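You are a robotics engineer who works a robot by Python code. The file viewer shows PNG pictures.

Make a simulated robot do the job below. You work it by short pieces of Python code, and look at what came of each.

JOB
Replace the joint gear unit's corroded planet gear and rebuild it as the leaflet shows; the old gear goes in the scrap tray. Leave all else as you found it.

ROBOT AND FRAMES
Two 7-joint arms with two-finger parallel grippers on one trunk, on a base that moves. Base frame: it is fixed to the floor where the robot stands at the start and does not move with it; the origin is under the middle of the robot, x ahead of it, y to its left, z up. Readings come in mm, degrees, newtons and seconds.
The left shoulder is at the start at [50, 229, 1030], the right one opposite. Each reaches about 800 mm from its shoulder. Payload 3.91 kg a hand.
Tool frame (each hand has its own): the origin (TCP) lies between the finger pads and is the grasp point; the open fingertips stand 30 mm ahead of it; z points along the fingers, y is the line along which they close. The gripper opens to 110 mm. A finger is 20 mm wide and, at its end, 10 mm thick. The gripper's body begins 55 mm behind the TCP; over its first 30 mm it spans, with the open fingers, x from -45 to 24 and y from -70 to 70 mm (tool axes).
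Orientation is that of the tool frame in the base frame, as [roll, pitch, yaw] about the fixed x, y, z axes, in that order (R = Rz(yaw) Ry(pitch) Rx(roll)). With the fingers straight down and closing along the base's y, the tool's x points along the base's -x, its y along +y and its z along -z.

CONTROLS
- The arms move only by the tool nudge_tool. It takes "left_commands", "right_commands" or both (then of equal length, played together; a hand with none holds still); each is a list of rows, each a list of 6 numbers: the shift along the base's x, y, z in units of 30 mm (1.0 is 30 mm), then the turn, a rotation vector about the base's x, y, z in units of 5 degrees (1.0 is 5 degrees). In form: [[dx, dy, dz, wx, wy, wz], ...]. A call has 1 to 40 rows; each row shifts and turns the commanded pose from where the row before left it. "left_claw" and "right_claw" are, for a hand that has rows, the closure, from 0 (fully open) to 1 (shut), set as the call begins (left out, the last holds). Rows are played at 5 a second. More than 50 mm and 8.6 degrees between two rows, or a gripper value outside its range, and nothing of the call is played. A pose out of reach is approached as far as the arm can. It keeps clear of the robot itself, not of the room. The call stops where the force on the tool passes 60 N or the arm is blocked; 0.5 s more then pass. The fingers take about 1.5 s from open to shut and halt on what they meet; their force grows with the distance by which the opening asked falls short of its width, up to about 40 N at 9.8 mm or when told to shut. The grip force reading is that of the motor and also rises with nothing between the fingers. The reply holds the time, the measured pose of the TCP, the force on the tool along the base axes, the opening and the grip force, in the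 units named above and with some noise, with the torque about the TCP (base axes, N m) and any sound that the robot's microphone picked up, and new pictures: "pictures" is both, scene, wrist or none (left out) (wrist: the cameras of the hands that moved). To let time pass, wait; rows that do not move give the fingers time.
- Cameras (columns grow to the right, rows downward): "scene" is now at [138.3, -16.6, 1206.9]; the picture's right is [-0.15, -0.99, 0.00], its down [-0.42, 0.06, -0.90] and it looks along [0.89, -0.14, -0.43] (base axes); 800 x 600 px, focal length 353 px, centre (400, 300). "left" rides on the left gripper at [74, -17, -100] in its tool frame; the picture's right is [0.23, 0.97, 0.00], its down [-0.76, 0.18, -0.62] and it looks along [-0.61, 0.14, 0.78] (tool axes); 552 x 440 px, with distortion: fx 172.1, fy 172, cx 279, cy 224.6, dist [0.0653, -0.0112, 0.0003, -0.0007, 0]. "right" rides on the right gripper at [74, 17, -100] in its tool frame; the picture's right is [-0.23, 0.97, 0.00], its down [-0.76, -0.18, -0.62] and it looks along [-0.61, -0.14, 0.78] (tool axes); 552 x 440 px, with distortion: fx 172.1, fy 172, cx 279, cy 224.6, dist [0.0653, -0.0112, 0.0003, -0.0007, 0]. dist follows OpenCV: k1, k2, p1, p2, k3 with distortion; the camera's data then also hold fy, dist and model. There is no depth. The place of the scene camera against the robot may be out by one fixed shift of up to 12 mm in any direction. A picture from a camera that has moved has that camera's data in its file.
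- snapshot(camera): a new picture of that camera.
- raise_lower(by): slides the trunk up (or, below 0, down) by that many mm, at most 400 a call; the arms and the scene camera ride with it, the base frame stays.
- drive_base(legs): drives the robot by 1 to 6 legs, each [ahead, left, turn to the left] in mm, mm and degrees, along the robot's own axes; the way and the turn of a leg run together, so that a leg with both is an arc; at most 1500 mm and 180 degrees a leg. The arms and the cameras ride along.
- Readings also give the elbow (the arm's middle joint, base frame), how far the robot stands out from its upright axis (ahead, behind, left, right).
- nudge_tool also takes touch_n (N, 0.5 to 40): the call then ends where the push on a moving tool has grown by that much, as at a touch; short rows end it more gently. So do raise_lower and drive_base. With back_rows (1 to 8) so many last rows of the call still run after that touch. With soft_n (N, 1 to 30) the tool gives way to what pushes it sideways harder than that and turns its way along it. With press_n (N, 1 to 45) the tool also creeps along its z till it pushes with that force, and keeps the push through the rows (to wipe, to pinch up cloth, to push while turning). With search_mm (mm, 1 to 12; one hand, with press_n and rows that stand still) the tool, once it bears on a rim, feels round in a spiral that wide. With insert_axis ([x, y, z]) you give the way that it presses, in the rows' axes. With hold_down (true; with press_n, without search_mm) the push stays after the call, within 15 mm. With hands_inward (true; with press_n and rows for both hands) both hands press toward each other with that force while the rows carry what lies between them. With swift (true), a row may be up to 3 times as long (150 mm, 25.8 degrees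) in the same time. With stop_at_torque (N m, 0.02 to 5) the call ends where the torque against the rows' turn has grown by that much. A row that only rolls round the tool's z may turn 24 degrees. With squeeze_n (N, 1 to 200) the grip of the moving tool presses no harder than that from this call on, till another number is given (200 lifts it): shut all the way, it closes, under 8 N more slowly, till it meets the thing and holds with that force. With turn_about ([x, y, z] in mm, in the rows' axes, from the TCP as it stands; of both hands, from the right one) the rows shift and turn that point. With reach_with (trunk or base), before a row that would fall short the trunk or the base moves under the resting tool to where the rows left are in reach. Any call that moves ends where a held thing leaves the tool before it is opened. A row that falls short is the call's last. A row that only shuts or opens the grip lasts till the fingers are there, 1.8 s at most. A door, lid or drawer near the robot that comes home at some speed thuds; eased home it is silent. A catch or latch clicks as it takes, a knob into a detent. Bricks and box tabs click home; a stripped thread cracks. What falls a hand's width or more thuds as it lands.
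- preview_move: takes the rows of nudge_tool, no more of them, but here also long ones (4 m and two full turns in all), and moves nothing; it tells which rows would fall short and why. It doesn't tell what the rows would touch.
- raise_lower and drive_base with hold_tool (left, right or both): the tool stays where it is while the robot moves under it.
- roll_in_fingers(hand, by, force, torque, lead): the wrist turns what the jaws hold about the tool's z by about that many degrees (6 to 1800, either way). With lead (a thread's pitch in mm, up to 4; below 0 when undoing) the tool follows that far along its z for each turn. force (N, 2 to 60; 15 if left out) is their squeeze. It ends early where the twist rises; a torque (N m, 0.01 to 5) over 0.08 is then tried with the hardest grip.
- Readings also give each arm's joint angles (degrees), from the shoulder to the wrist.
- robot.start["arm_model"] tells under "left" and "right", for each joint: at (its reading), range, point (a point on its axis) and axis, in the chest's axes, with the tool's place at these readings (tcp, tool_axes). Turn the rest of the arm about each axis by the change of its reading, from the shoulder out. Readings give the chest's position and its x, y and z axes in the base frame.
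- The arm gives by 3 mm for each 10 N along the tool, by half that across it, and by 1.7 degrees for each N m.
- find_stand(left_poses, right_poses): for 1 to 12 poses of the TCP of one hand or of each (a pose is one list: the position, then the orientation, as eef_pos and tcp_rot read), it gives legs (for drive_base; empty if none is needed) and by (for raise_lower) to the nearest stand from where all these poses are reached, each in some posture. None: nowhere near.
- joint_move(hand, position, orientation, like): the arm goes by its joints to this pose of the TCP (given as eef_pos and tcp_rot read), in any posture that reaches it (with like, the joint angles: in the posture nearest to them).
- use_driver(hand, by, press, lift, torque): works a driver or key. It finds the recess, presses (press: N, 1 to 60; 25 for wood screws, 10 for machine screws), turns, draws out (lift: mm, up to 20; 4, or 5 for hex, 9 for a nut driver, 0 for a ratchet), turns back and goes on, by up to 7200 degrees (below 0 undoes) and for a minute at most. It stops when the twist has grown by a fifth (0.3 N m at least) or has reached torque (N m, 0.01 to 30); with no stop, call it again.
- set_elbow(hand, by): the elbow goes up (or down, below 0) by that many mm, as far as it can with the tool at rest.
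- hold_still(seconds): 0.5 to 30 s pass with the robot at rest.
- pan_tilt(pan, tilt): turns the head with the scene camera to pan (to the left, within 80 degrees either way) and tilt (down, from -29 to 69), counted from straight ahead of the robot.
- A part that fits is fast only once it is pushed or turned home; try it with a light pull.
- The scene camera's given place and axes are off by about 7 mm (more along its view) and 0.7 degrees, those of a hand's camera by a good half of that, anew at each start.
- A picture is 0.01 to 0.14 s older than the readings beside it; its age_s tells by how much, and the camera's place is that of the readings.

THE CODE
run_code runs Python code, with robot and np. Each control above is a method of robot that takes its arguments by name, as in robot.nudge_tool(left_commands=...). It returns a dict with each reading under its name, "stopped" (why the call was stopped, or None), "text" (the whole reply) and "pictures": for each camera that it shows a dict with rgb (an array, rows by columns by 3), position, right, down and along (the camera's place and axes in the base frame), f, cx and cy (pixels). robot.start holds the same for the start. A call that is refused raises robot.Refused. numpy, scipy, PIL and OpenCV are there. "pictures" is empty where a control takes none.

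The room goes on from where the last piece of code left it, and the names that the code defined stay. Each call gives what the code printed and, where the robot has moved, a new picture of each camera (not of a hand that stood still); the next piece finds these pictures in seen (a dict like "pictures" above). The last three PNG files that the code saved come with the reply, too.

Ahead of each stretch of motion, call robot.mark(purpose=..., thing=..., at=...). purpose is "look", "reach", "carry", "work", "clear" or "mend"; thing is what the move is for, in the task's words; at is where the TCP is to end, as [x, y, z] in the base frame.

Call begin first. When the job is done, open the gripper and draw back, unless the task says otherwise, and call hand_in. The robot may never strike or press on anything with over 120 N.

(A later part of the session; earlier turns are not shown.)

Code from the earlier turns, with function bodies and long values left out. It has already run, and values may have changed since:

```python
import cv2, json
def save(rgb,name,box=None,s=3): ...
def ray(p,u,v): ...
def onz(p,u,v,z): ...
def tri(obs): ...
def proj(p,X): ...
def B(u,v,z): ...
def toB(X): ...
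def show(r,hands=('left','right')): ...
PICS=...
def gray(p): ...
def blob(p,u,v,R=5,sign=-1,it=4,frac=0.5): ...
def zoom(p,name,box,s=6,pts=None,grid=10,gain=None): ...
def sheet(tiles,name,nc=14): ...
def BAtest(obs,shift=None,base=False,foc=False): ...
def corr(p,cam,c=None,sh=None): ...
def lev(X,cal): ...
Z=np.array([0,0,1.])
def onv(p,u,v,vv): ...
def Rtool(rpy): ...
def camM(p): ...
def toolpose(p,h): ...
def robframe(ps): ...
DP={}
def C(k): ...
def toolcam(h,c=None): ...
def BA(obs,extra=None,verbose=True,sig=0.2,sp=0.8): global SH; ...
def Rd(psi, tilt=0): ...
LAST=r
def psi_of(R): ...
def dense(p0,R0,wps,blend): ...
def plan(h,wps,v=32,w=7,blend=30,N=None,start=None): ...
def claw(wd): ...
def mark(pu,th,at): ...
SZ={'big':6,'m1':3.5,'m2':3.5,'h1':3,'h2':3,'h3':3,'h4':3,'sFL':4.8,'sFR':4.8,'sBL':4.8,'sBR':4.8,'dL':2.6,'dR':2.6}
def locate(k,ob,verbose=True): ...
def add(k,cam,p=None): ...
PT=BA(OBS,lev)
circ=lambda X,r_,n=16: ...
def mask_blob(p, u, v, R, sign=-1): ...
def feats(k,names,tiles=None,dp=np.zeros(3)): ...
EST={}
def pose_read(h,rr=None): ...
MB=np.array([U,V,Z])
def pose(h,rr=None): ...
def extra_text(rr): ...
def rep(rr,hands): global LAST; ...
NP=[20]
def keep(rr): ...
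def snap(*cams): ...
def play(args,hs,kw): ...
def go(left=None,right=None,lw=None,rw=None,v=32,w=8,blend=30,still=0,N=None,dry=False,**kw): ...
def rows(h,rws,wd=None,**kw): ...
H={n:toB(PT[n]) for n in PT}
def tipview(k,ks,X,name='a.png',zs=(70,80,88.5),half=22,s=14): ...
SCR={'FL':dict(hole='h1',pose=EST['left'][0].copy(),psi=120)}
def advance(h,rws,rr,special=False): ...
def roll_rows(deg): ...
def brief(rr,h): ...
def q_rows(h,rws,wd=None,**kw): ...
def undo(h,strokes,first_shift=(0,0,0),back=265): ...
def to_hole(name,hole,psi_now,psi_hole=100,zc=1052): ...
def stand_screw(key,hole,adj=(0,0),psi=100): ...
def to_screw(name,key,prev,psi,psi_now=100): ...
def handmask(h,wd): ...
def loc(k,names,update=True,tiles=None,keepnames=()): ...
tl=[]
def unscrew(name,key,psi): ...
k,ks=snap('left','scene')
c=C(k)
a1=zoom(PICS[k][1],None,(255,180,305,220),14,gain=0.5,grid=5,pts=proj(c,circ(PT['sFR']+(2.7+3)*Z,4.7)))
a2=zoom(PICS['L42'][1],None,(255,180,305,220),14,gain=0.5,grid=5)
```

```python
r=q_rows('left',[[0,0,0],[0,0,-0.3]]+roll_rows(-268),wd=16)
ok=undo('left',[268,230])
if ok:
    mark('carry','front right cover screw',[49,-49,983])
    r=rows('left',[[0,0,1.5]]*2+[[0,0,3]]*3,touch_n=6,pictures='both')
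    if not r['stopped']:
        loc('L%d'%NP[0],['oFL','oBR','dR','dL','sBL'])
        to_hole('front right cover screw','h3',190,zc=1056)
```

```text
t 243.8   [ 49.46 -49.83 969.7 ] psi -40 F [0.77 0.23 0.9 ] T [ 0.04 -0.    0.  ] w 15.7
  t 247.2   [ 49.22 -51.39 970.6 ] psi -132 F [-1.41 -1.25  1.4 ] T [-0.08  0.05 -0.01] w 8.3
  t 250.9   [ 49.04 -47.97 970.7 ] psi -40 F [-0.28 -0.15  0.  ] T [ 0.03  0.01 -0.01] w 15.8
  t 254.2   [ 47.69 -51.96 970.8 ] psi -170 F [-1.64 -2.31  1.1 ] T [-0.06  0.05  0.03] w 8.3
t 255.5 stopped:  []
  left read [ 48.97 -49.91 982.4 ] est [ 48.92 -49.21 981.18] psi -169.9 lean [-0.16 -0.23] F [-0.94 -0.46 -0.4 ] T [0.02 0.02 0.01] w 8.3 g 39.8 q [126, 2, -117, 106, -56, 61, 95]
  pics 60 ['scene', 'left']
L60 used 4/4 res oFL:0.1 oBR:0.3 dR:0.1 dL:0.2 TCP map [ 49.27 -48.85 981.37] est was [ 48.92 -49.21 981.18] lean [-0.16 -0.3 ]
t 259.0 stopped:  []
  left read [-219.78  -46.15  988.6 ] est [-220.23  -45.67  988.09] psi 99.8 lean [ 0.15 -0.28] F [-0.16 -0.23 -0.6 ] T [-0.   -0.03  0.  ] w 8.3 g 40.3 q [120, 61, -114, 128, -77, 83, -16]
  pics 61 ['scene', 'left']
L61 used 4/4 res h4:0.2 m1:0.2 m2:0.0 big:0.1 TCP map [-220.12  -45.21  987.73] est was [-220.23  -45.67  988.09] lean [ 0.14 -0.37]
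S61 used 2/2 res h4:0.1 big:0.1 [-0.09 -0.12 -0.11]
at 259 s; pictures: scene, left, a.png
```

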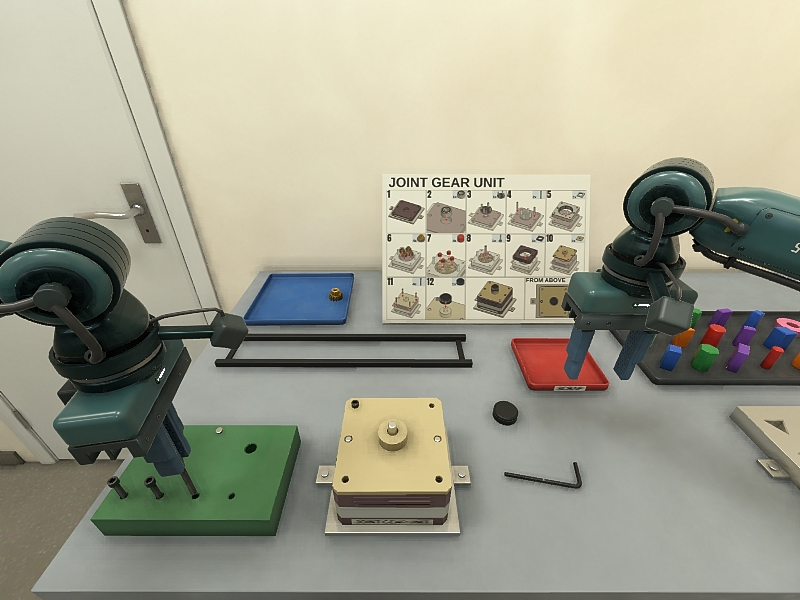

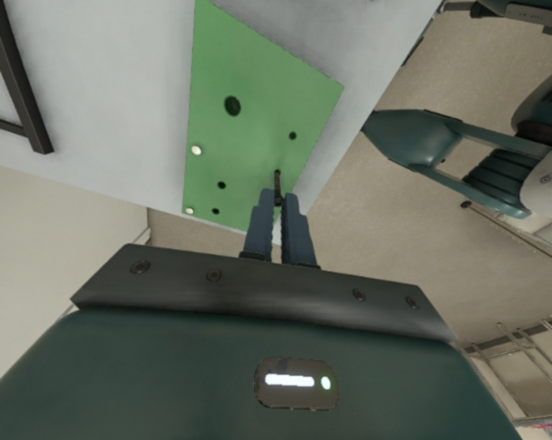

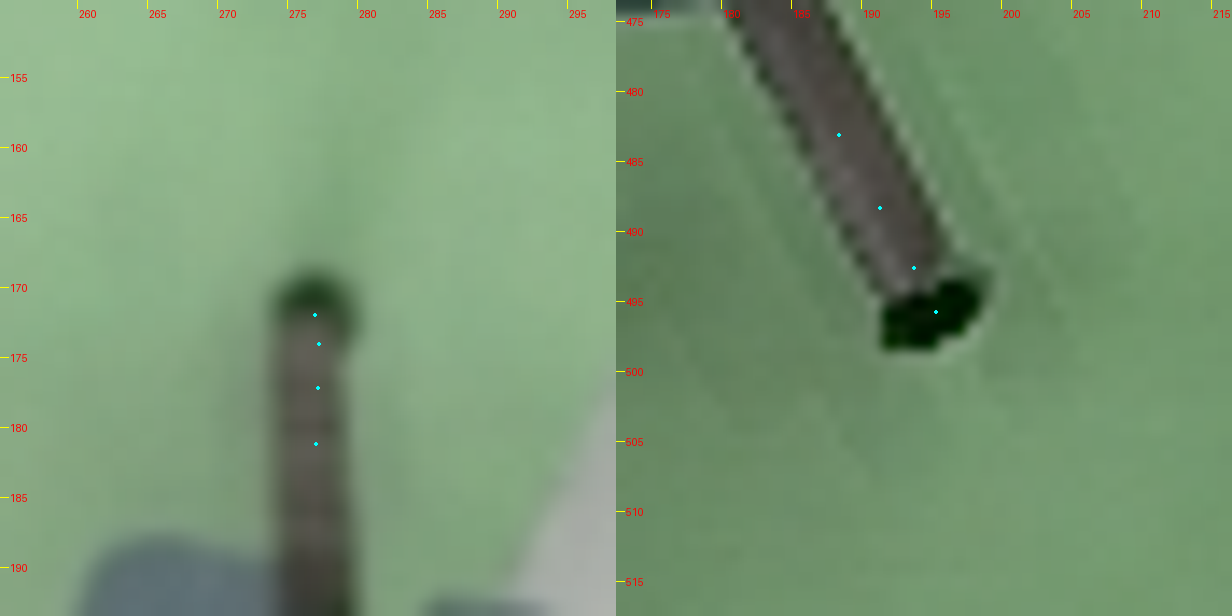

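```python
def to_screw(name,key,prev,psi,psi_now=100):
    mark('clear',prev,[*EST['left'][0][:2],985]);rows('left',[[0,0,0]],wd=18)
    sx,sy=H['s'+key][:2];p=EST['left'][0]
    mark('reach',name,[sx,sy,966.4])
    go(left=[([p[0],p[1],1000],Rd(psi_now-10)),([sx,sy,1010],Rd(psi+8)),([sx,sy,978],Rd(psi))],pictures='both')
    tl=[];loc('L%d'%NP[0],['o'+s for s in SCR]+['dL','dR','big','m2','m1','h4','s'+key],tiles=tl,keepnames=['s'+key]);sheet(tl,'a.png')
if stand_screw('FR','h3',(0.6,-0.2)):
    to_screw('back left cover screw','BL','front right cover screw',-35)
```

```text
t 262.5 stopped: stopped in row 15 (left hand): the force on the tool changed by as much as was asked; the commanded pose now l []
  left read [-219.8   -47.17  951.8 ] est [-219.71  -45.79  951.8 ] psi 100.0 lean [ 0.15 -0.28] F [-0.28 -0.15  2.  ] T [-0.02 -0.    0.02] w 8.3 g 39.8 q [117, 60, -119, 129, -82, 78, -15]
t 263.1 stopped:  []
  left read [-219.8   -47.17  951.8 ] est [-219.71  -45.79  951.25] psi 100.0 lean [ 0.15 -0.28] Fm [0.19 0.03 0.33] T [-0.01 -0.    0.  ] w 18.3 g 0.1 q [117, 60, -119, 129, -82, 78, -15]
t 267.7 stopped:  []
  left read [-47.62  46.14 979.2 ] est [-49.04  48.33 978.18] psi -35.3 lean [ 0.38 -0.15] F [ 0.33 -0.76 -0.5 ] T [-0.02 -0.02  0.01] w 18.3 g 0.1 q [104, 24, -101, 99, -77, 83, -142]
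  pics 64 ['scene', 'left']
L64 used 5/7 res oFL:0.3 oBR:0.8 oFR:1.3 dL:0.3 dR:2.7 big:0.4 sBL:0.2 TCP map [-47.68  46.68 979.41] est was [-49.04  48.33 978.18] lean [ 0.33 -0.13]
at 268 s; pictures: scene, left, a.png
```

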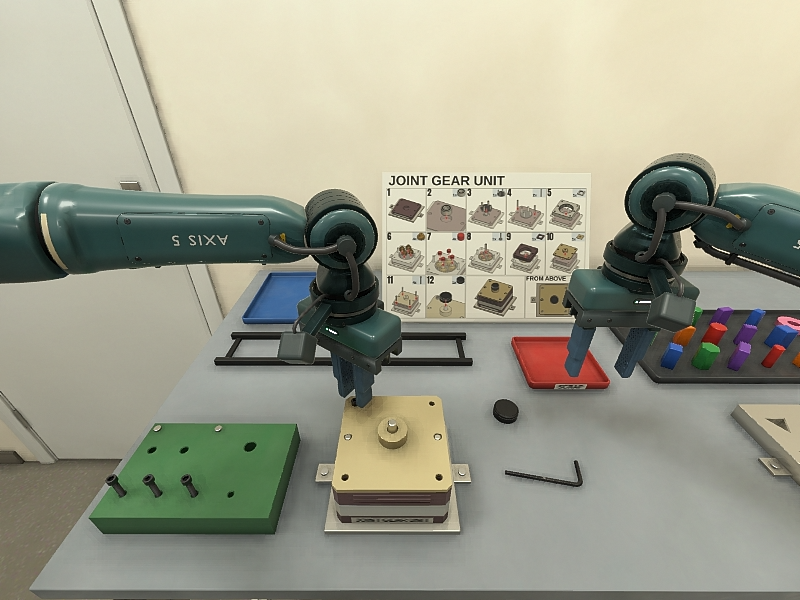

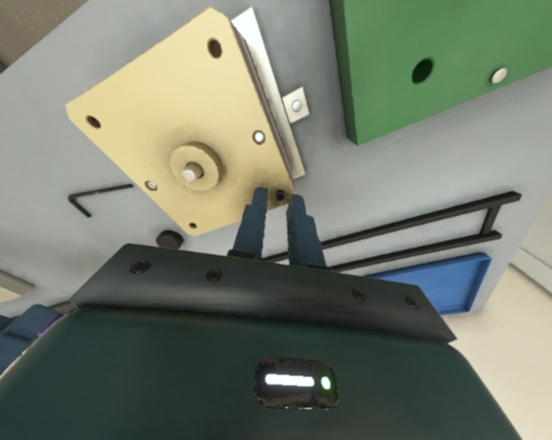

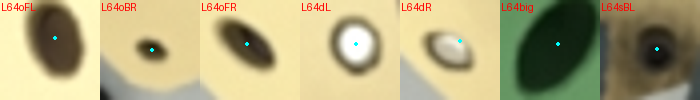

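```python
def undo(h,strokes,first_shift=(0,0,0)):
    for i,s in enumerate(strokes):
        rr=q_rows(h,([list(first_shift)] if i==0 and any(first_shift) else [])+[[0,0,0]]+roll_rows(s),wd=0)
        F=np.array(rr[h+'_wrist_force'])
        if rr['stopped'] or np.linalg.norm(F)>14 or rr[h+'_width']<6.8: print('STOP');return False
        if i<len(strokes)-1: rr=q_rows(h,[[0,0,0],[0,0,0.9*s/360.]]+roll_rows(-s),wd=16)
    return True
def unscrew(name,key,psi):
    sx,sy=H['s'+key][:2];p=EST['left'][0]
    rr=go(left=[([sx,sy-0.1,p[2]-5],Rd(psi)),([sx,sy-0.1,966.2],Rd(psi))],v=6,blend=2,touch_n=4)
    if rr['stopped']: rows('left',[[0,0,0.5]])
    mark('work',name,[sx,sy,970.5])
    ok=undo('left',[268,268,268,268,268,230])
    if ok:
        mark('carry',name,[sx,sy,983])
        rr=rows('left',[[0,0,1.5]]*2+[[0,0,3]]*3,touch_n=6,pictures='both')
        return not rr['stopped']
    return False
if unscrew('back left cover screw','BL',-35):
    loc('L%d'%NP[0],['oFL','oBR','oFR','dR','dL','big','h4','m2'])
    to_hole('back left cover screw','h4',195,zc=1046)
```

```text
t 269.0 stopped:  []
  left read [-51.83  49.38 967.4 ] est [-49.29  48.61 966.2 ] psi -35.1 lean [ 0.08 -0.06] F [ 0.94 -0.14 -0.6 ] T [-0.03  0.01 -0.03] w 18.3 g 0.0 q [103, 25, -102, 98, -79, 82, -143]
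  t 272.6   [-49.11  48.32 966.9 ] psi -127 F [ 2.58 -4.43 -0.1 ] T [-0.08 -0.14  0.  ] w 8.8
  t 276.7   [-50.77  49.16 967.9 ] psi -35 F [ 0.23 -0.77 -0.6 ] T [0.04 0.03 0.01] w 15.9
  t 280.1   [-49.88  48.09 968.6 ] psi -127 F [ 3.32 -4.    1.8 ] T [-0.08 -0.17  0.01] w 8.3
  t 284.2   [-50.33  48.32 966.9 ] psi -35 F [-0.28 -0.76  0.1 ] T [ 0.03 -0.02  0.01] w 16.2
  t 287.8   [-48.77  48.69 968.3 ] psi -127 F [ 1.76 -4.98  1.9 ] T [-0.22  0.02 -0.02] w 8.7
  t 291.8   [-51.28  49.78 968.  ] psi -35 F [-0.56  0.31 -0.3 ] T [0.01 0.04 0.01] w 15.9
  t 295.2   [-48.25  47.46 969.5 ] psi -127 F [ 1.64 -4.89  0.3 ] T [-0.05 -0.13 -0.01] w 8.3
  t 299.4   [-50.71  48.76 969.5 ] psi -35 F [ 0.64  0.41 -0.5 ] T [ 0.01 -0.05  0.  ] w 16.5
  t 302.8   [-50.08  47.45 970.5 ] psi -127 F [ 4.16 -3.55  1.5 ] T [-0.09 -0.18 -0.04] w 8.8
  t 307.0   [-50.35  50.85 970.3 ] psi -35 F [-0.44 -0.99 -0.3 ] T [0.01 0.   0.01] w 15.8
  t 310.1   [-49.67  48.03 969.5 ] psi -165 F [ 2.94 -4.17  2.7 ] T [-0.15 -0.1   0.  ] w 8.3
t 311.5 stopped:  []
  left read [-50.26  49.14 981.6 ] est [-49.29  48.61 981.55] psi -165.0 lean [ 0.24 -0.14] F [ 0.07 -1.61 -0.3 ] T [-0.08 -0.02  0.  ] w 8.3 g 40.0 q [117, 21, -117, 98, -66, 72, 83]
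  pics 77 ['scene', 'left']
L77 used 4/5 res oBR:0.4 dR:2.1 big:0.2 h4:0.2 m2:0.2 TCP map [-49.76  49.5  981.41] est was [-49.29  48.61 981.55] lean [ 0.08 -0.21]
t 315.0 stopped:  []
  left read [-181.32  -45.59  990.1 ] est [-180.4   -45.54  988.32] psi 99.9 lean [0.28 0.15] F [-0.16 -0.23  0.2 ] T [-0.02  0.01  0.  ] w 7.7 g 39.9 q [116, 54, -109, 128, -77, 82, -9]
  pics 78 ['scene', 'left']
L78 used 3/3 res m1:0.1 m2:0.1 big:0.0 TCP map [-179.42  -44.95  988.55] est was [-180.4   -45.54  988.32] lean [0.15 0.18]
S78 used 1/1 res big:0.0 [ 0.16 -0.03 -0.1 ]
at 315 s; pictures: scene, left, a.png
```

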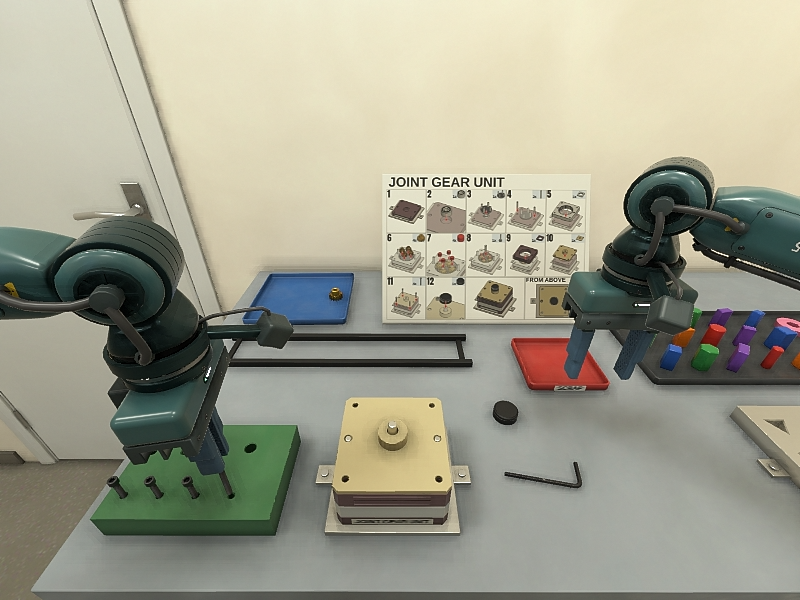

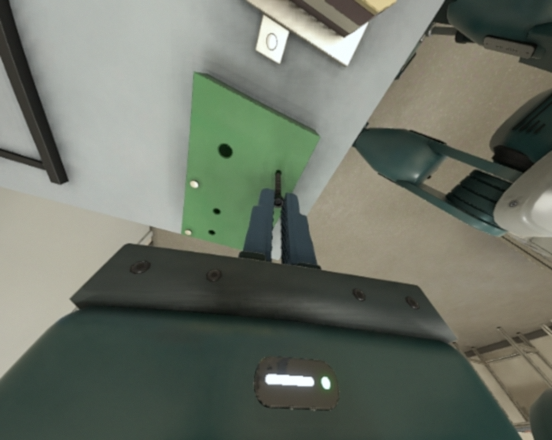

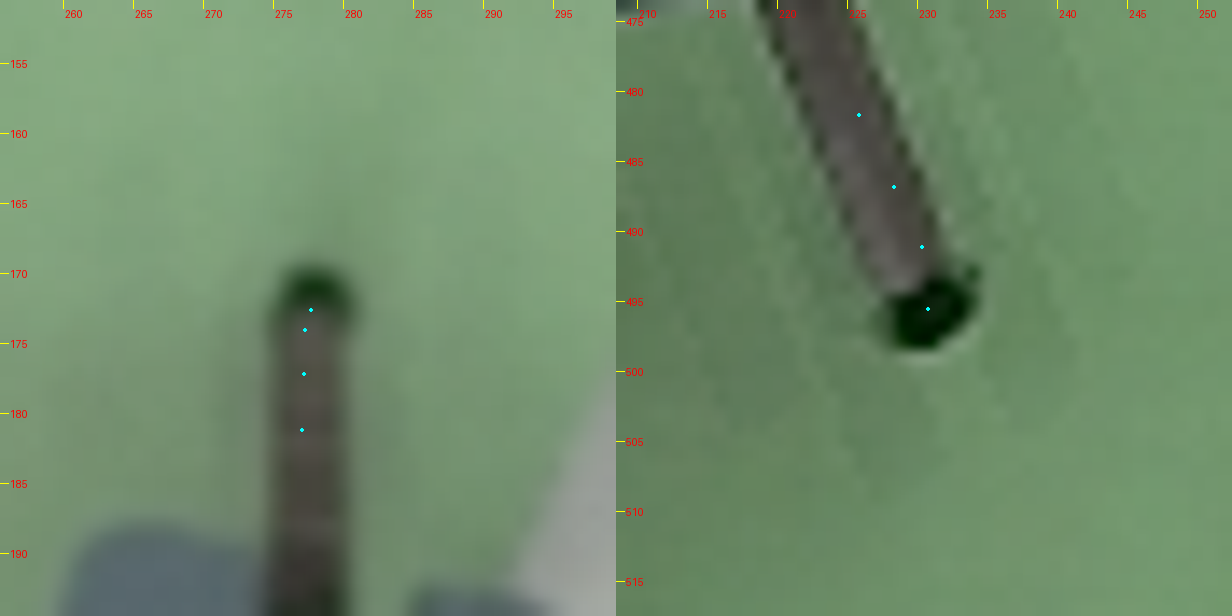

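```python
ok=stand_screw('BL','h4',(0.9,0.2))
zoom(PICS['S21'][1],'a.png',(205,320,485,380),5.5)
c=C('S21')
for n,uv in dict(fl=(216,357),fr=(472,358),bl=(232,332),br=(466,333)).items(): print(n,toB(onz(c,*uv,869)))
print(tri([(C('S4'),479.5,314),(C('L3'),171.5,167),(C('R3'),327,242)]))
for tgt in([-215,231,908],[-70,231,908],[-215,231,1000]):
    go(left=[([0,0,1000],Rd(0)),(tgt,Rd(0))],dry=True)
```

```text
t 318.5 stopped: stopped in row 15 (left hand): the force on the tool changed by as much as was asked; the commanded pose now l []
  left read [-179.99  -46.28  952.3 ] est [-179.33  -45.33  952.3 ] psi 99.9 lean [0.28 0.15] F [-0.34 -0.36  0.3 ] T [0.01 0.   0.02] w 7.7 g 40.4 q [111, 54, -112, 129, -83, 79, -7]
fl [-313.9   206.89  869.  ]
fr [134.42 206.02 869.  ]
bl [-314.54  278.18  869.  ]
br [135.   276.97 869.  ]
(array([963.89,  74.96, 864.  ]), [0.8, 0.8, 1.1])
25 rows every row is in reach
23 rows every row is in reach
24 rows every row is in reach
at 319 s; pictures: scene, left, a.png
```

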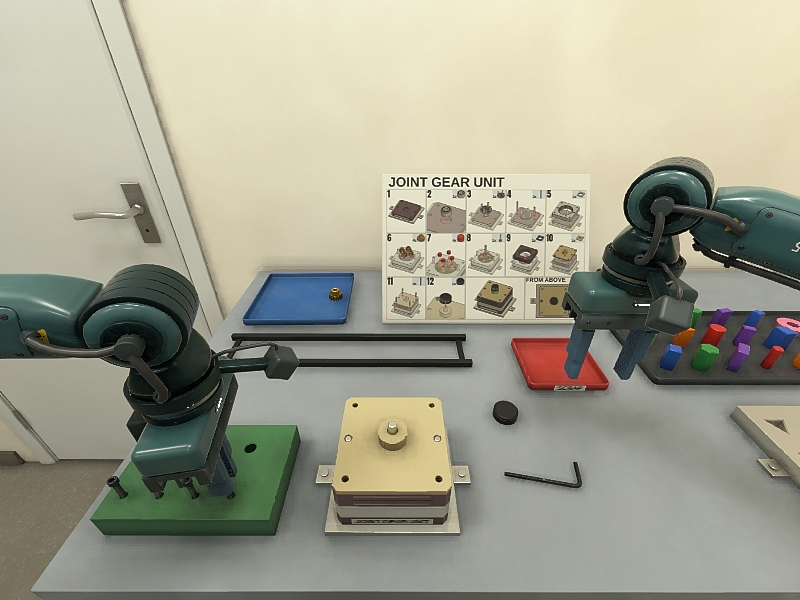

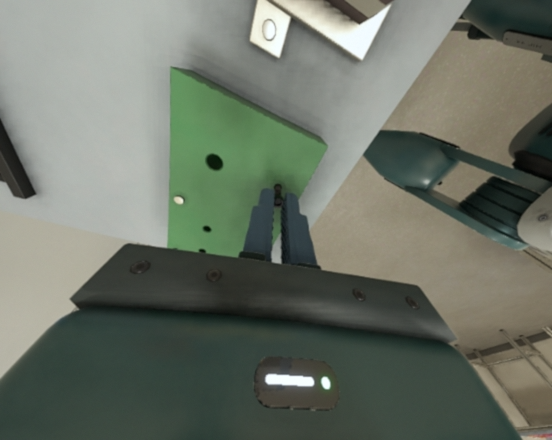

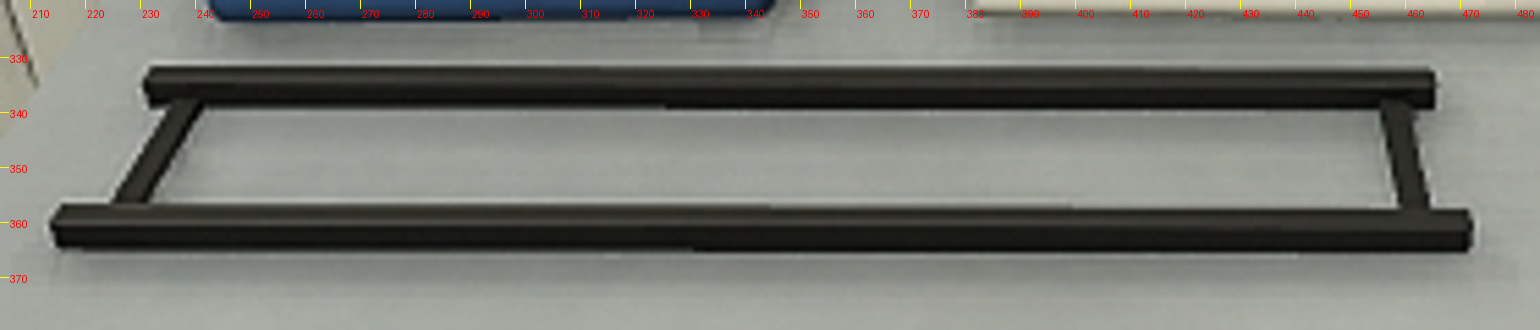

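```python
mark('clear','back left cover screw',[*EST['left'][0][:2],985]);r=rows('left',[[0,0,0]],wd=18)
mark('reach','cover',[-0.2,-0.2,967])
p=EST['left'][0]
r=go(left=[([p[0],p[1],1005],Rd(90)),([-0.2,-0.2,1030],Rd(5)),([-0.2,-0.2,992],Rd(0))],lw=44,pictures='both')
tl=[];loc('L%d'%NP[0],['oFL','oBR','oFR','oBL','dR','dL','big','m2','m1'],tiles=tl);sheet(tl,'a.png')
```

```text
t 319.1 stopped:  []
  left read [-179.99  -46.28  952.3 ] est [-179.33  -45.33  951.5 ] psi 99.9 lean [0.28 0.15] Fm [-0.19 -0.06 -0.05] T [ 0.03  0.01 -0.03] w 18.1 g 0.0 q [111, 54, -112, 129, -83, 79, -7]
t 322.9 stopped:  []
  left read [  0.11  -3.65 991.2 ] est [ -0.15  -0.72 991.88] psi 0.5 lean [-0.2  0.1] F [-0.39 -0.68  0.3 ] T [-0.    0.01 -0.02] w 44.4 g 0.1 q [104, 18, -96, 104, -78, 85, -95]
  pics 81 ['scene', 'left']
L81 used 7/7 res oFL:0.5 oFR:0.1 dR:0.5 dL:0.1 big:0.1 m2:0.2 m1:0.1 TCP map [  0.9   -2.9  992.14] est was [ -0.15  -0.72 991.88] lean [-0.24  0.07]
at 323 s; pictures: scene, left, a.png
```

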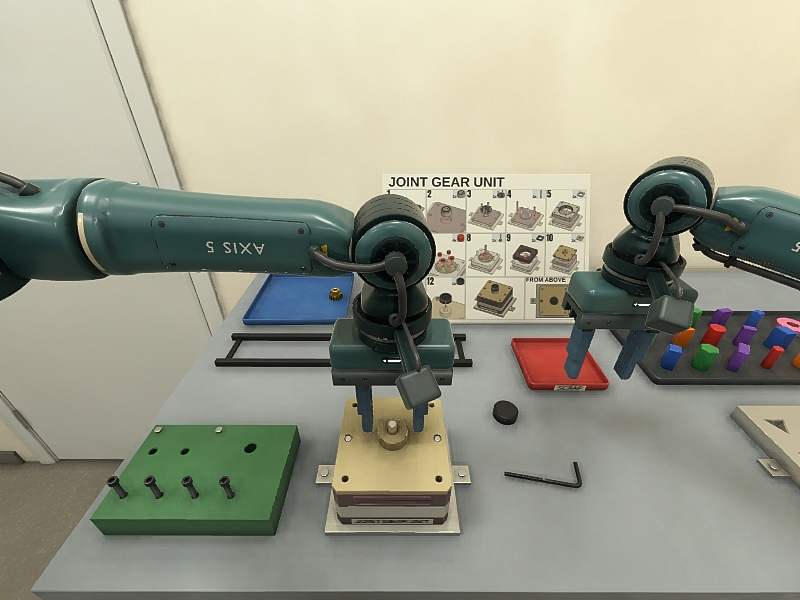

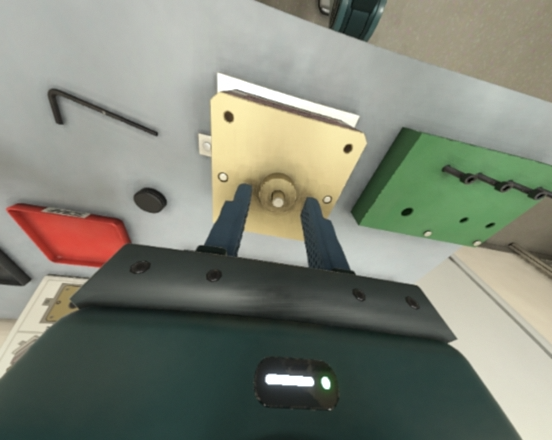

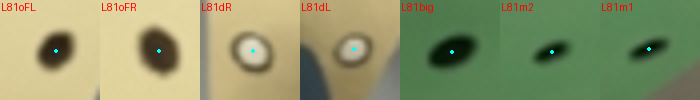

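```python
EST['left'][0]=np.array([0.4,-1.8,992.0])
r=go(left=[([-0.3,-0.2,982],Rd(0)),([-0.3,-0.2,967.5],Rd(0))],v=9,blend=3,still=2,pictures='both')
tl=[];loc('L%d'%NP[0],['oFL','oBR','oFR','oBL','dR','dL','big','m2','m1'],tiles=tl,update=False)
```

```text
t 324.4 stopped:  []
  left read [ -2.52  -0.15 967.4 ] est [ -0.3  -0.2 967.5] psi -0.0 lean [-0.3  0.1] Fm [ 0.16 -0.09  0.31] T [0.03 0.01 0.  ] w 44.4 g 0.0 q [102, 18, -99, 104, -80, 82, -95]
  pics 82 ['scene', 'left']
L82 used 7/7 res oFL:0.5 oFR:0.2 dR:0.7 dL:0.2 big:0.3 m2:0.4 m1:0.4 TCP map [ -1.38   0.03 967.23] est was [ -0.3  -0.2 967.5] lean [-0.14  0.07]
at 324 s; pictures: scene, left
```

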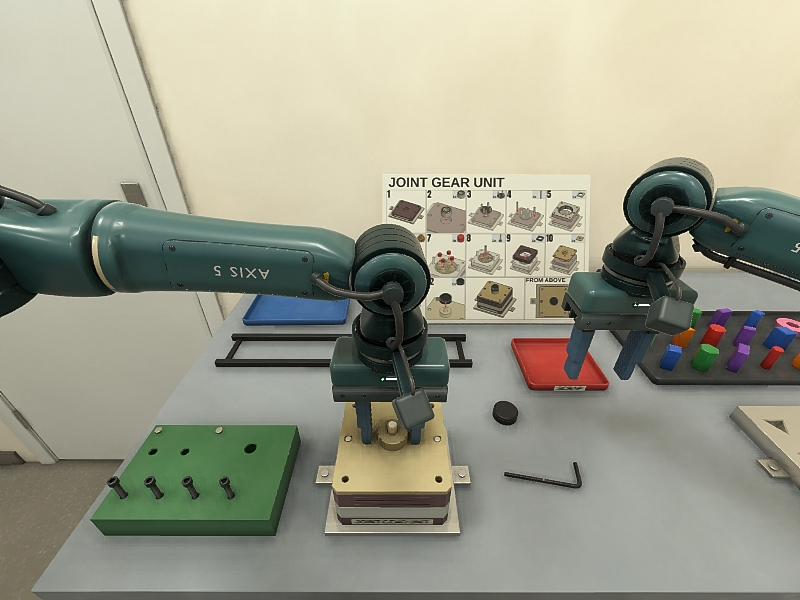

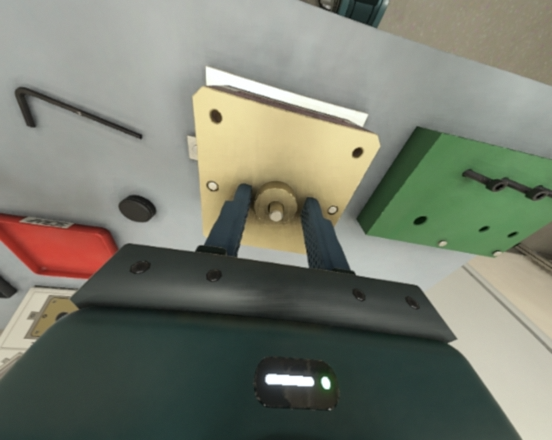

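```python
r=rows('left',[[0.8,0,0],[0,0,0]],wd=0,pictures='wrist')
kc0='L%d'%NP[0];tc,Rc=loc(kc0,['oFL','oFR','dR','dL','big','m2','m1'],update=False)
COVER=dict(grip=tc.copy(),R=Rc.copy(),pic=kc0)
EST['left'][0]=np.array([-0.4,-0.1,967.3])
mark('carry','cover',[0,0,1012])
r=rows('left',[[0,0,1],[0,0,2],[0,0,3]]+[[0,0,4]]*10+[[0,0,0]]*3,touch_n=25,pictures='both')
```

```text
t 325.4 stopped:  []
  left read [ -1.66  -0.41 967.4 ] est [  0.5  -0.2 967.5] psi -0.0 lean [-0.3  0.1] F [ 1.23 -0.09 -0.7 ] T [ 0.    0.03 -0.03] w 33.6 g 39.9 q [102, 18, -99, 104, -80, 82, -95]
  pics 83 ['left']
L83 used 7/7 res oFL:1.0 oFR:0.2 dR:0.7 dL:0.2 big:0.4 m2:0.1 m1:0.3 TCP map [  0.12  -0.07 967.5 ] est was [  0.5  -0.2 967.5] lean [-0.21  0.16]
t 328.8 stopped:  []
  left read [  -2.16    0.73 1012.4 ] est [  -0.66    0.02 1013.16] psi -0.0 lean [-0.3  0.1] Fm [-0.25  0.06 -2.5 ] T [-0.    0.02 -0.01] w 33.6 g 40.3 q [106, 18, -95, 103, -75, 87, -96]
  pics 84 ['scene', 'left']
at 329 s; pictures: scene, left
```

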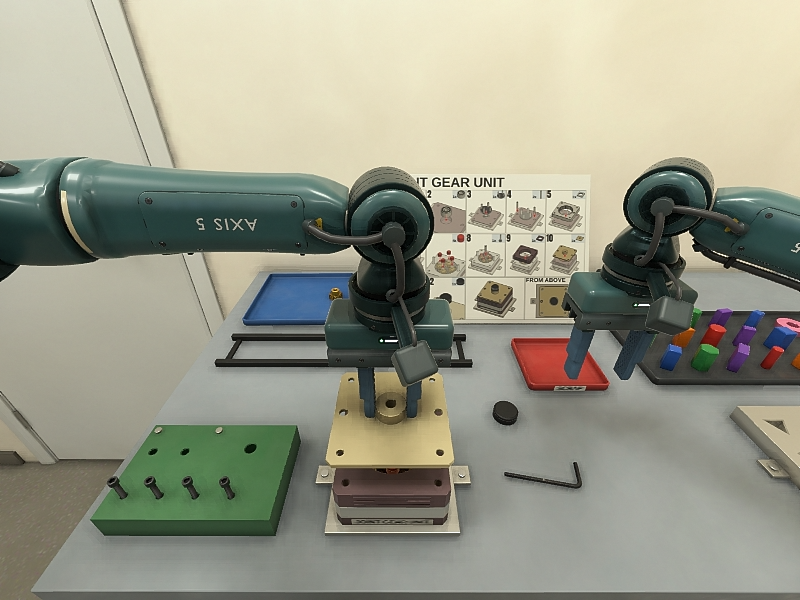

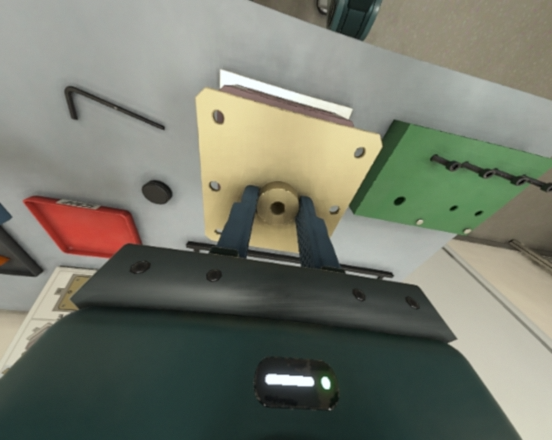

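```python
mark('carry','cover',[-215,234,909])
r=go(left=[([-0.6,0,1022],None),([-110,125,1020],None),([-215,234,975],None),([-215,234,918],Rd(0))],v=28,blend=30,pictures='both')
r=rows('left',[[0,0,-1.5]]*10,touch_n=4,pictures='both')
zoom(PICS['S%d'%NP[0]][1],'a.png',(320,385,470,515),8,gain=0.7)
```

```text
t 332.6 stopped:  []
  left read [-216.16  234.74  917.6 ] est [-215.17  234.11  917.94] psi -0.0 lean [ 0.4 -0. ] F [-0.07  0.39 -2.8 ] T [-0.02  0.02 -0.01] w 33.6 g 40.2 q [91, 22, -99, 45, -83, 84, -157]
  pics 85 ['scene', 'left']
t 334.8 stopped: stopped in row 8 (left hand): the force on the tool changed by as much as was asked; the commanded pose now li []
  left read [-215.25  234.79  909.7 ] est [-215.17  234.11  909.7 ] psi -0.0 lean [0.3 0.1] F [ 0.45 -0.84 -1.9 ] T [0.04 0.08 0.  ] w 33.6 g 40.2 q [90, 22, -99, 45, -83, 84, -157]
  pics 86 ['scene', 'left']
at 335 s; pictures: scene, left, a.png
```

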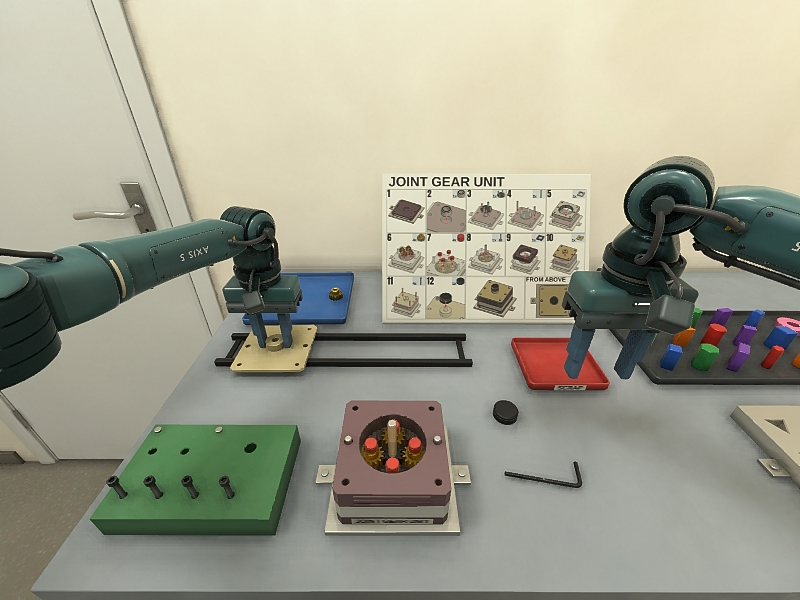

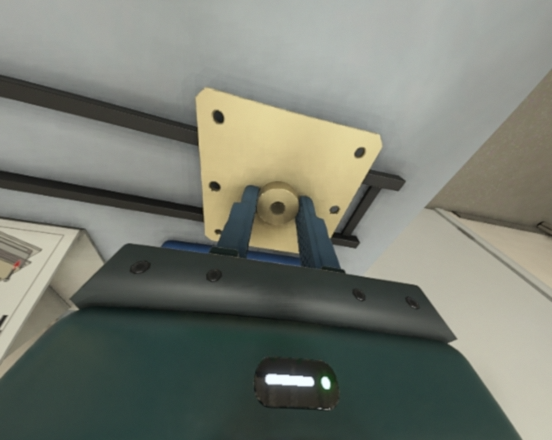

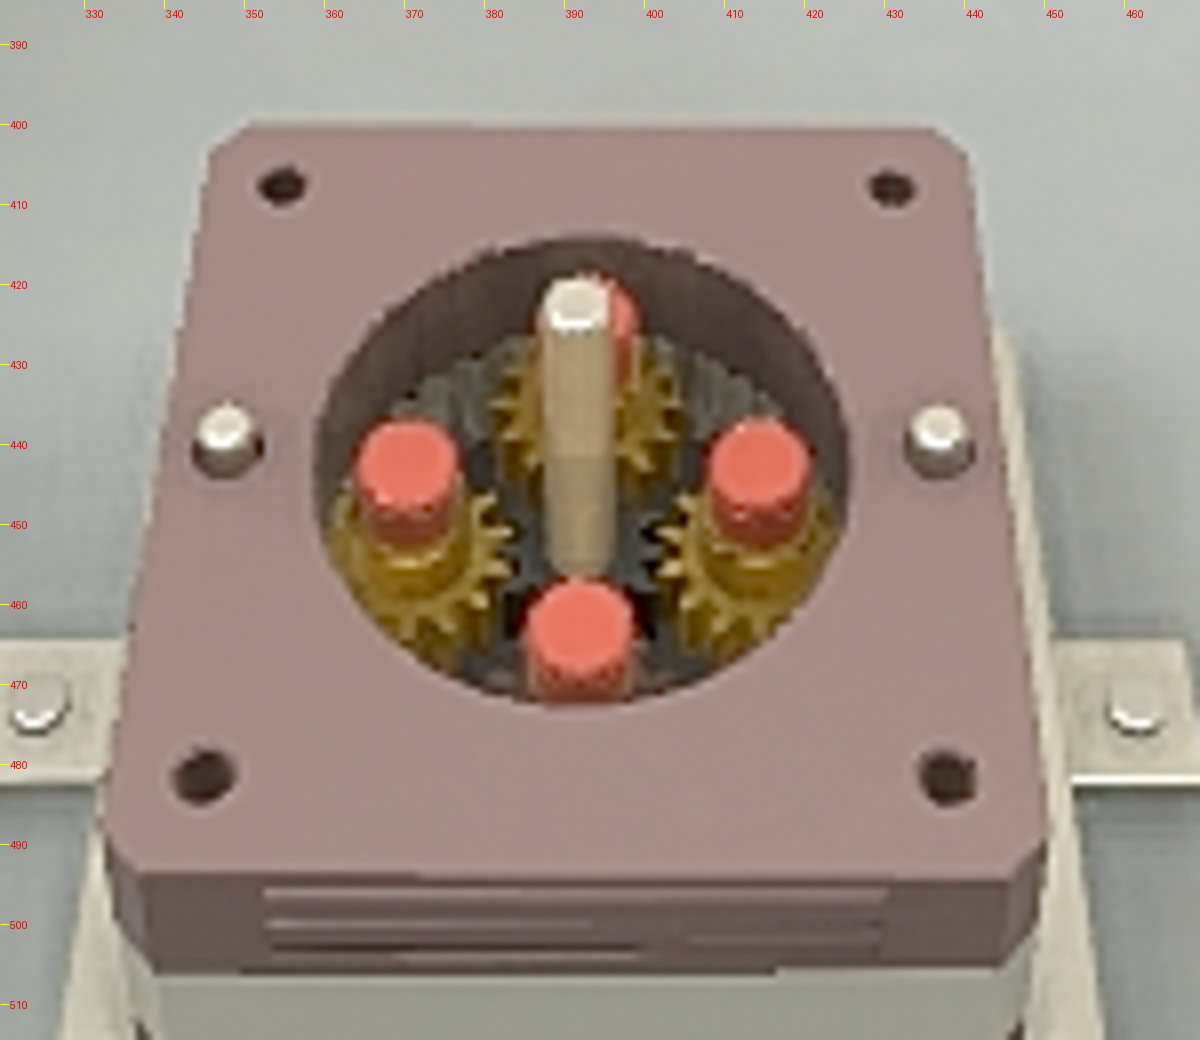

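```python
COVER['park']=np.array([-215.2,234.3,909.6]);COVER['parkpic']='L86'
loc('S86',['m1','m2','big'])
c=C('S86')
print('hole L,R,front,back',[toB(onz(c,*uv,926.5)) for uv in [(358.7,443),(426,443),(392,472.5),(393,413.7)]])
print('corners',[toB(onz(c,*uv,926.5)) for uv in [(336.7,493.5),(332.6,488),(445.8,494.3),(450.3,489),(345.7,403.5),(351,400),(436,400.5),(440.3,404)]])
print('holes',[toB(onz(c,*blob(PICS['S86'][1],*uv,6),926.5)) for uv in [(345,481),(438,481),(355,408),(431,408)]])
for z in(920,923,926): print(z,'caps',[toB(onz(c,*uv,z)) for uv in [(370.4,442.3),(414.4,442.2),(392,462.8)]])
print('cap dia',np.linalg.norm(onz(c,364.1,442.3,923)-onz(c,376.8,442.3,923)))
print('shaft top',toB(onv(c,391.5,422.5,0)),'dowel top',toB(onv(c,347.7,437.5,0)),toB(onv(c,436.8,437.7,0)),'dia',np.linalg.norm(onz(c,344.2,437.5,932)-onz(c,351.3,437.5,932)),np.linalg.norm(onz(c,343.4,440,926.5)-onz(c,352.3,440,926.5)))
```

```text
S86 used 3/3 res m1:0.1 m2:0.0 big:0.0 [-0.14  0.19 -0.38]
hole L,R,front,back [array([-39.63,  -2.76, 926.5 ]), array([ 38.87,  -2.53, 926.5 ]), array([ -0.06, -38.88, 926.5 ]), array([ -0.39,  39.58, 926.5 ])]
corners [array([-56.3 , -61.71, 926.5 ]), array([-61.43, -56.  , 926.5 ]), array([ 55.51, -62.25, 926.5 ]), array([ 60.78, -56.74, 926.5 ]), array([-62.45,  55.85, 926.5 ]), array([-56.23,  61.75, 926.5 ]), array([ 55.94,  61.27, 926.5 ]), array([ 61.05,  55.42, 926.5 ])]
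holes [array([-49.37, -49.29, 926.5 ]), array([ 48.67, -49.17, 926.5 ]), array([-49.77,  48.72, 926.5 ]), array([ 48.38,  48.52, 926.5 ])]
920 caps [array([-26.66,   2.85, 920.  ]), array([ 25.68,   3.14, 920.  ]), array([ -0.44, -23.4 , 920.  ])]
923 caps [array([-26.38,   0.71, 923.  ]), array([ 25.53,   0.99, 923.  ]), array([ -0.37, -25.33, 923.  ])]
926 caps [array([-26.1 ,  -1.43, 926.  ]), array([ 25.39,  -1.15, 926.  ]), array([ -0.3 , -27.25, 926.  ])]
cap dia 14.978740264062548
shaft top [ -1.09  -0.   959.58] dowel top [-52.31  -0.   932.8 ] [ 51.31  -0.   932.85] dia 8.273006158678808 10.458283450471
at 335 s; pictures: none, as the robot has not moved
```

```python
for s in('FL','FR','BL','BR'):
    PT['p'+s]=np.array([PT['s'+s][0],PT['s'+s][1],926.5]);SZ['p'+s]=3.8;H['p'+s]=toB(PT['p'+s])
mark('clear','cover',[-215,234,965])
r=rows('left',[[0,0,-0.3],[0,0,0]],wd=52)
mark('reach','spacer housing',[-43.2,-43.1,939.5])
r=go(left=[([-215.2,234.2,975],Rd(3)),([-43.2,-43.1,1015],Rd(43)),([-43.2,-43.1,968],Rd(45))],blend=35,still=2,pictures='both')
tl=[];loc('L%d'%NP[0],['pFL','pFR','pBR','pBL','big','m2','m1'],tiles=tl,update=False)
k='L%d'%NP[0];zoom(PICS[k][1],'a.png',(170,110,370,260),7,gain=0.7)
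```

```text
t 335.5 stopped:  []
  left read [-215.29  234.38  909.9 ] est [-215.17  234.11  909.4 ] psi -0.0 lean [0.3 0.1] F [-0.56  0.31 -0.3 ] T [0.01 0.01 0.  ] w 52.6 g 0.0 q [90, 22, -99, 46, -83, 83, -157]
t 339.2 stopped:  []
  left read [-43.74 -44.59 966.8 ] est [-43.28 -43.32 967.82] psi 45.4 lean [0.21 0.07] Fm [-0.11 -0.04  0.22] T [-0.02 -0.02  0.04] w 52.6 g 0.1 q [104, 27, -99, 118, -80, 81, -45]
  pics 88 ['scene', 'left']
L88 used 3/3 res pFL:0.3 pFR:0.3 pBR:0.2 TCP map [-43.8  -42.83 965.97] est was [-43.28 -43.32 967.82] lean [0.2  0.11]
at 339 s; pictures: scene, left, a.png
```

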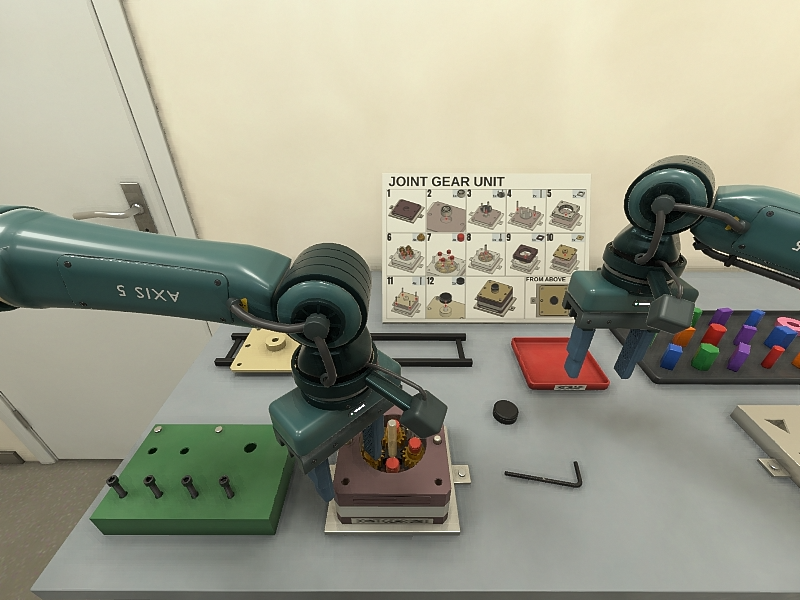

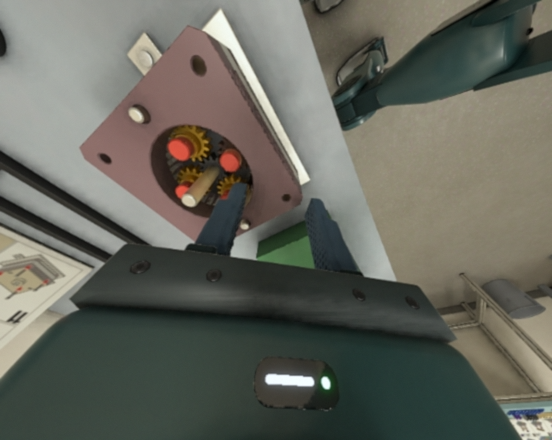

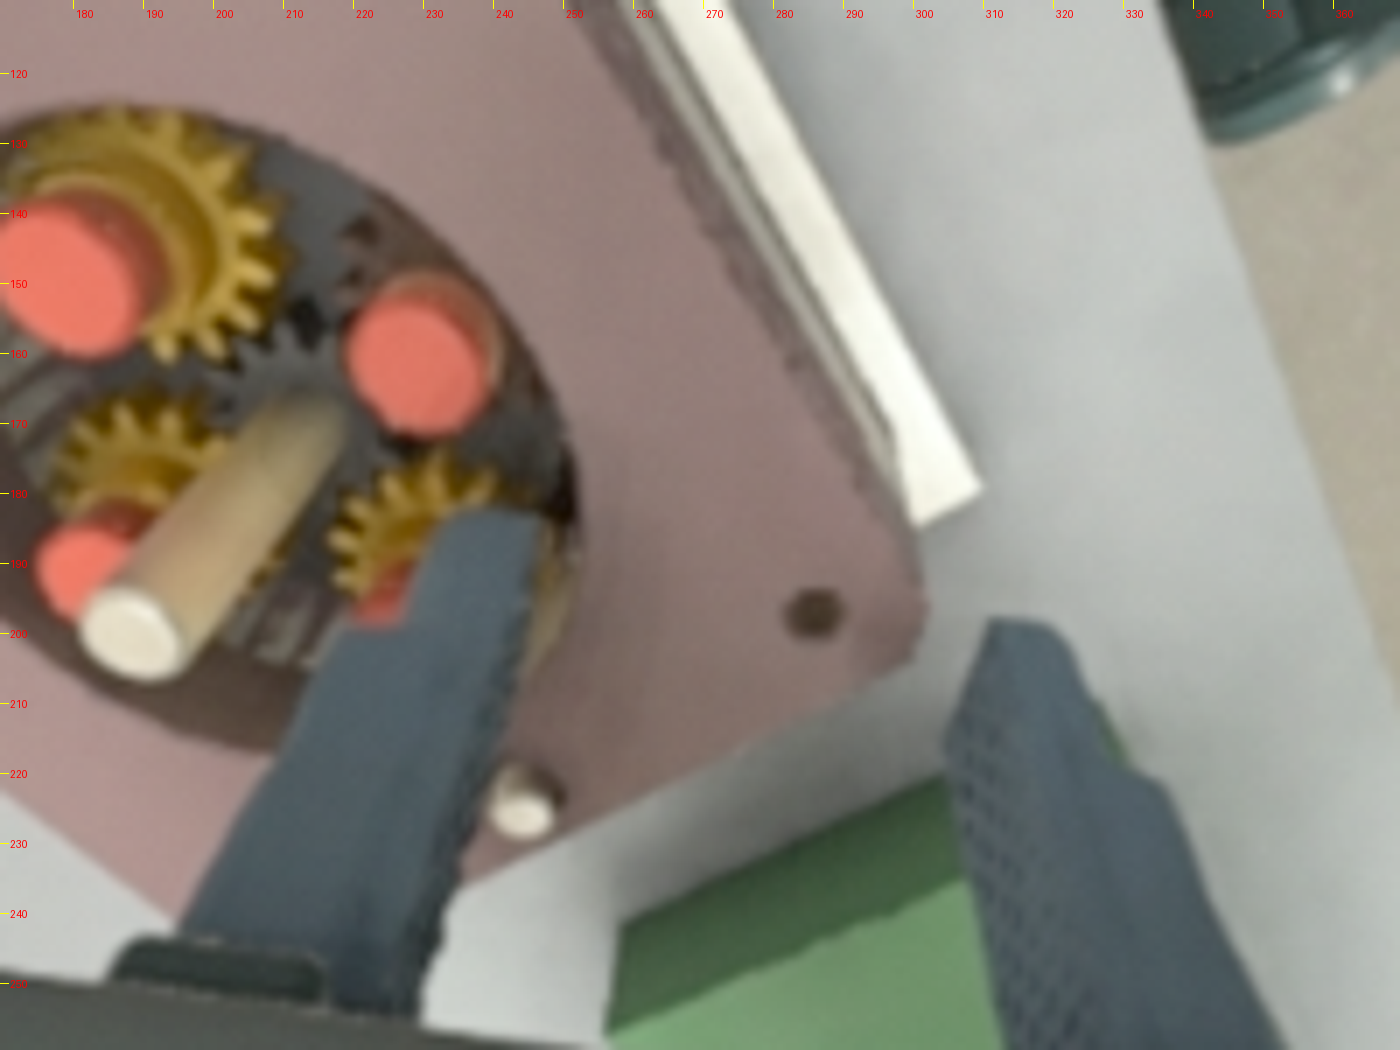

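```python
EST['left'][0]=np.array([-43.5,-43.1,966.5])
r=go(left=[([-43.4,-43.3,960],Rd(45)),([-43.4,-43.3,940.5],Rd(45))],lw=50,v=5,blend=2,touch_n=4,pictures='wrist')
loc('L%d'%NP[0],['pFL','pFR','pBR','pBL','big','m2','m1'],update=False)
if not r['stopped']:
    r=rows('left',[[0,0,0]]*2,wd=0,pictures='both')
    k='L%d'%NP[0];t,Rt=loc(k,['pFL','pFR','pBR','pBL'],update=False)
    SPACER=dict(grip=t.copy(),R=Rt.copy(),pic=k)
```

```text
t 341.2 stopped:  []
  left read [-44.02 -43.53 941.3 ] est [-43.4 -43.3 940.5] psi 45.3 lean [0.21 0.07] F [-0.33 -0.46 -0.2 ] T [-0.01 -0.03  0.01] w 50.5 g 0.0 q [101, 27, -102, 118, -84, 79, -44]
  pics 89 ['left']
L89 used 3/3 res pFL:0.1 pFR:0.2 pBR:0.5 TCP map [-42.69 -41.92 940.99] est was [-43.4 -43.3 940.5] lean [0.22 0.13]
t 342.4 stopped:  []
  left read [-44.17 -43.85 941.3 ] est [-43.4 -43.3 940.5] psi 44.9 lean [-0.28  0.  ] Fm [ 0.43 -0.7   0.02] T [-0.   -0.17 -0.15] w 44.9 g 39.6 q [101, 26, -102, 118, -84, 80, -45]
  pics 90 ['scene', 'left']
L90 used 2/3 res pFL:0.2 pFR:0.8 pBR:1.3 TCP map [-42.77 -42.92 940.62] est was [-43.4 -43.3 940.5] lean [-0.19  0.13]
at 342 s; pictures: scene, left
```

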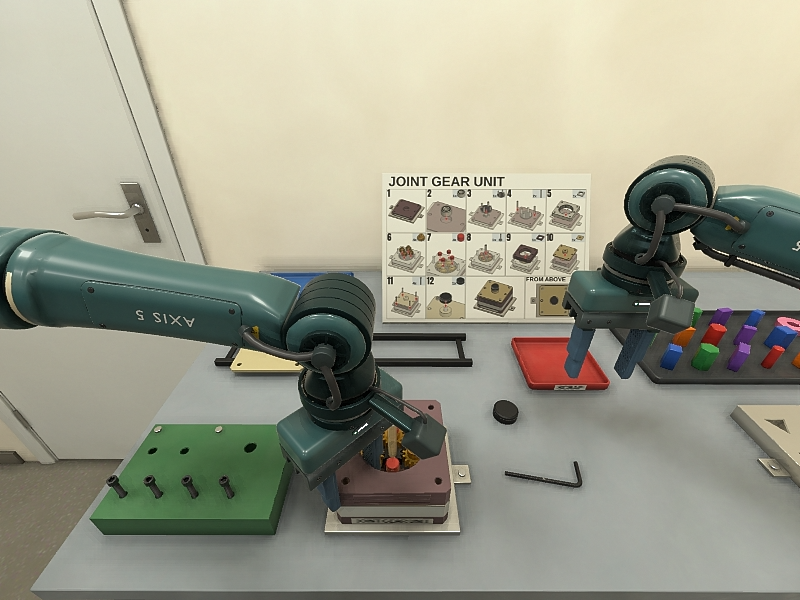

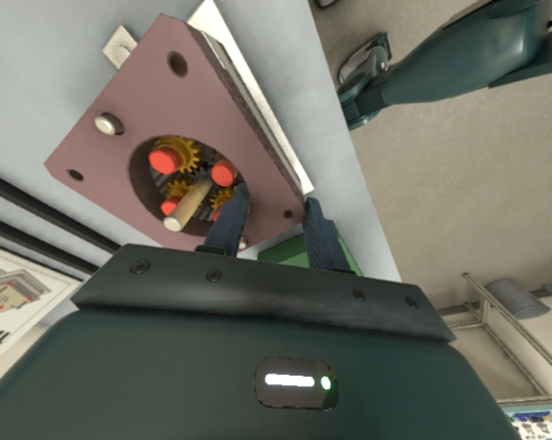

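```python
mark('carry','spacer housing',[-43.4,-43.3,1010])
r=rows('left',[[0,0,1],[0,0,1.5],[0,0,1.5],[0,0,2]]+[[0,0,0]]*3,touch_n=18,pictures='both')
zoom(PICS['S%d'%NP[0]][1],'a.png',(320,385,470,535),7,gain=0.7)
```

```text
t 344.0 stopped:  []
  left read [-42.84 -43.93 945.9 ] est [-43.4 -43.3 946.5] psi 45.0 lean [-0.71 -0.42] Fm [ 0.47 -0.43 -6.44] T [-0.3   0.28 -0.04] w 44.9 g 39.8 q [102, 26, -101, 118, -83, 81, -45]
  pics 91 ['scene', 'left']
at 344 s; pictures: scene, left, a.png
```

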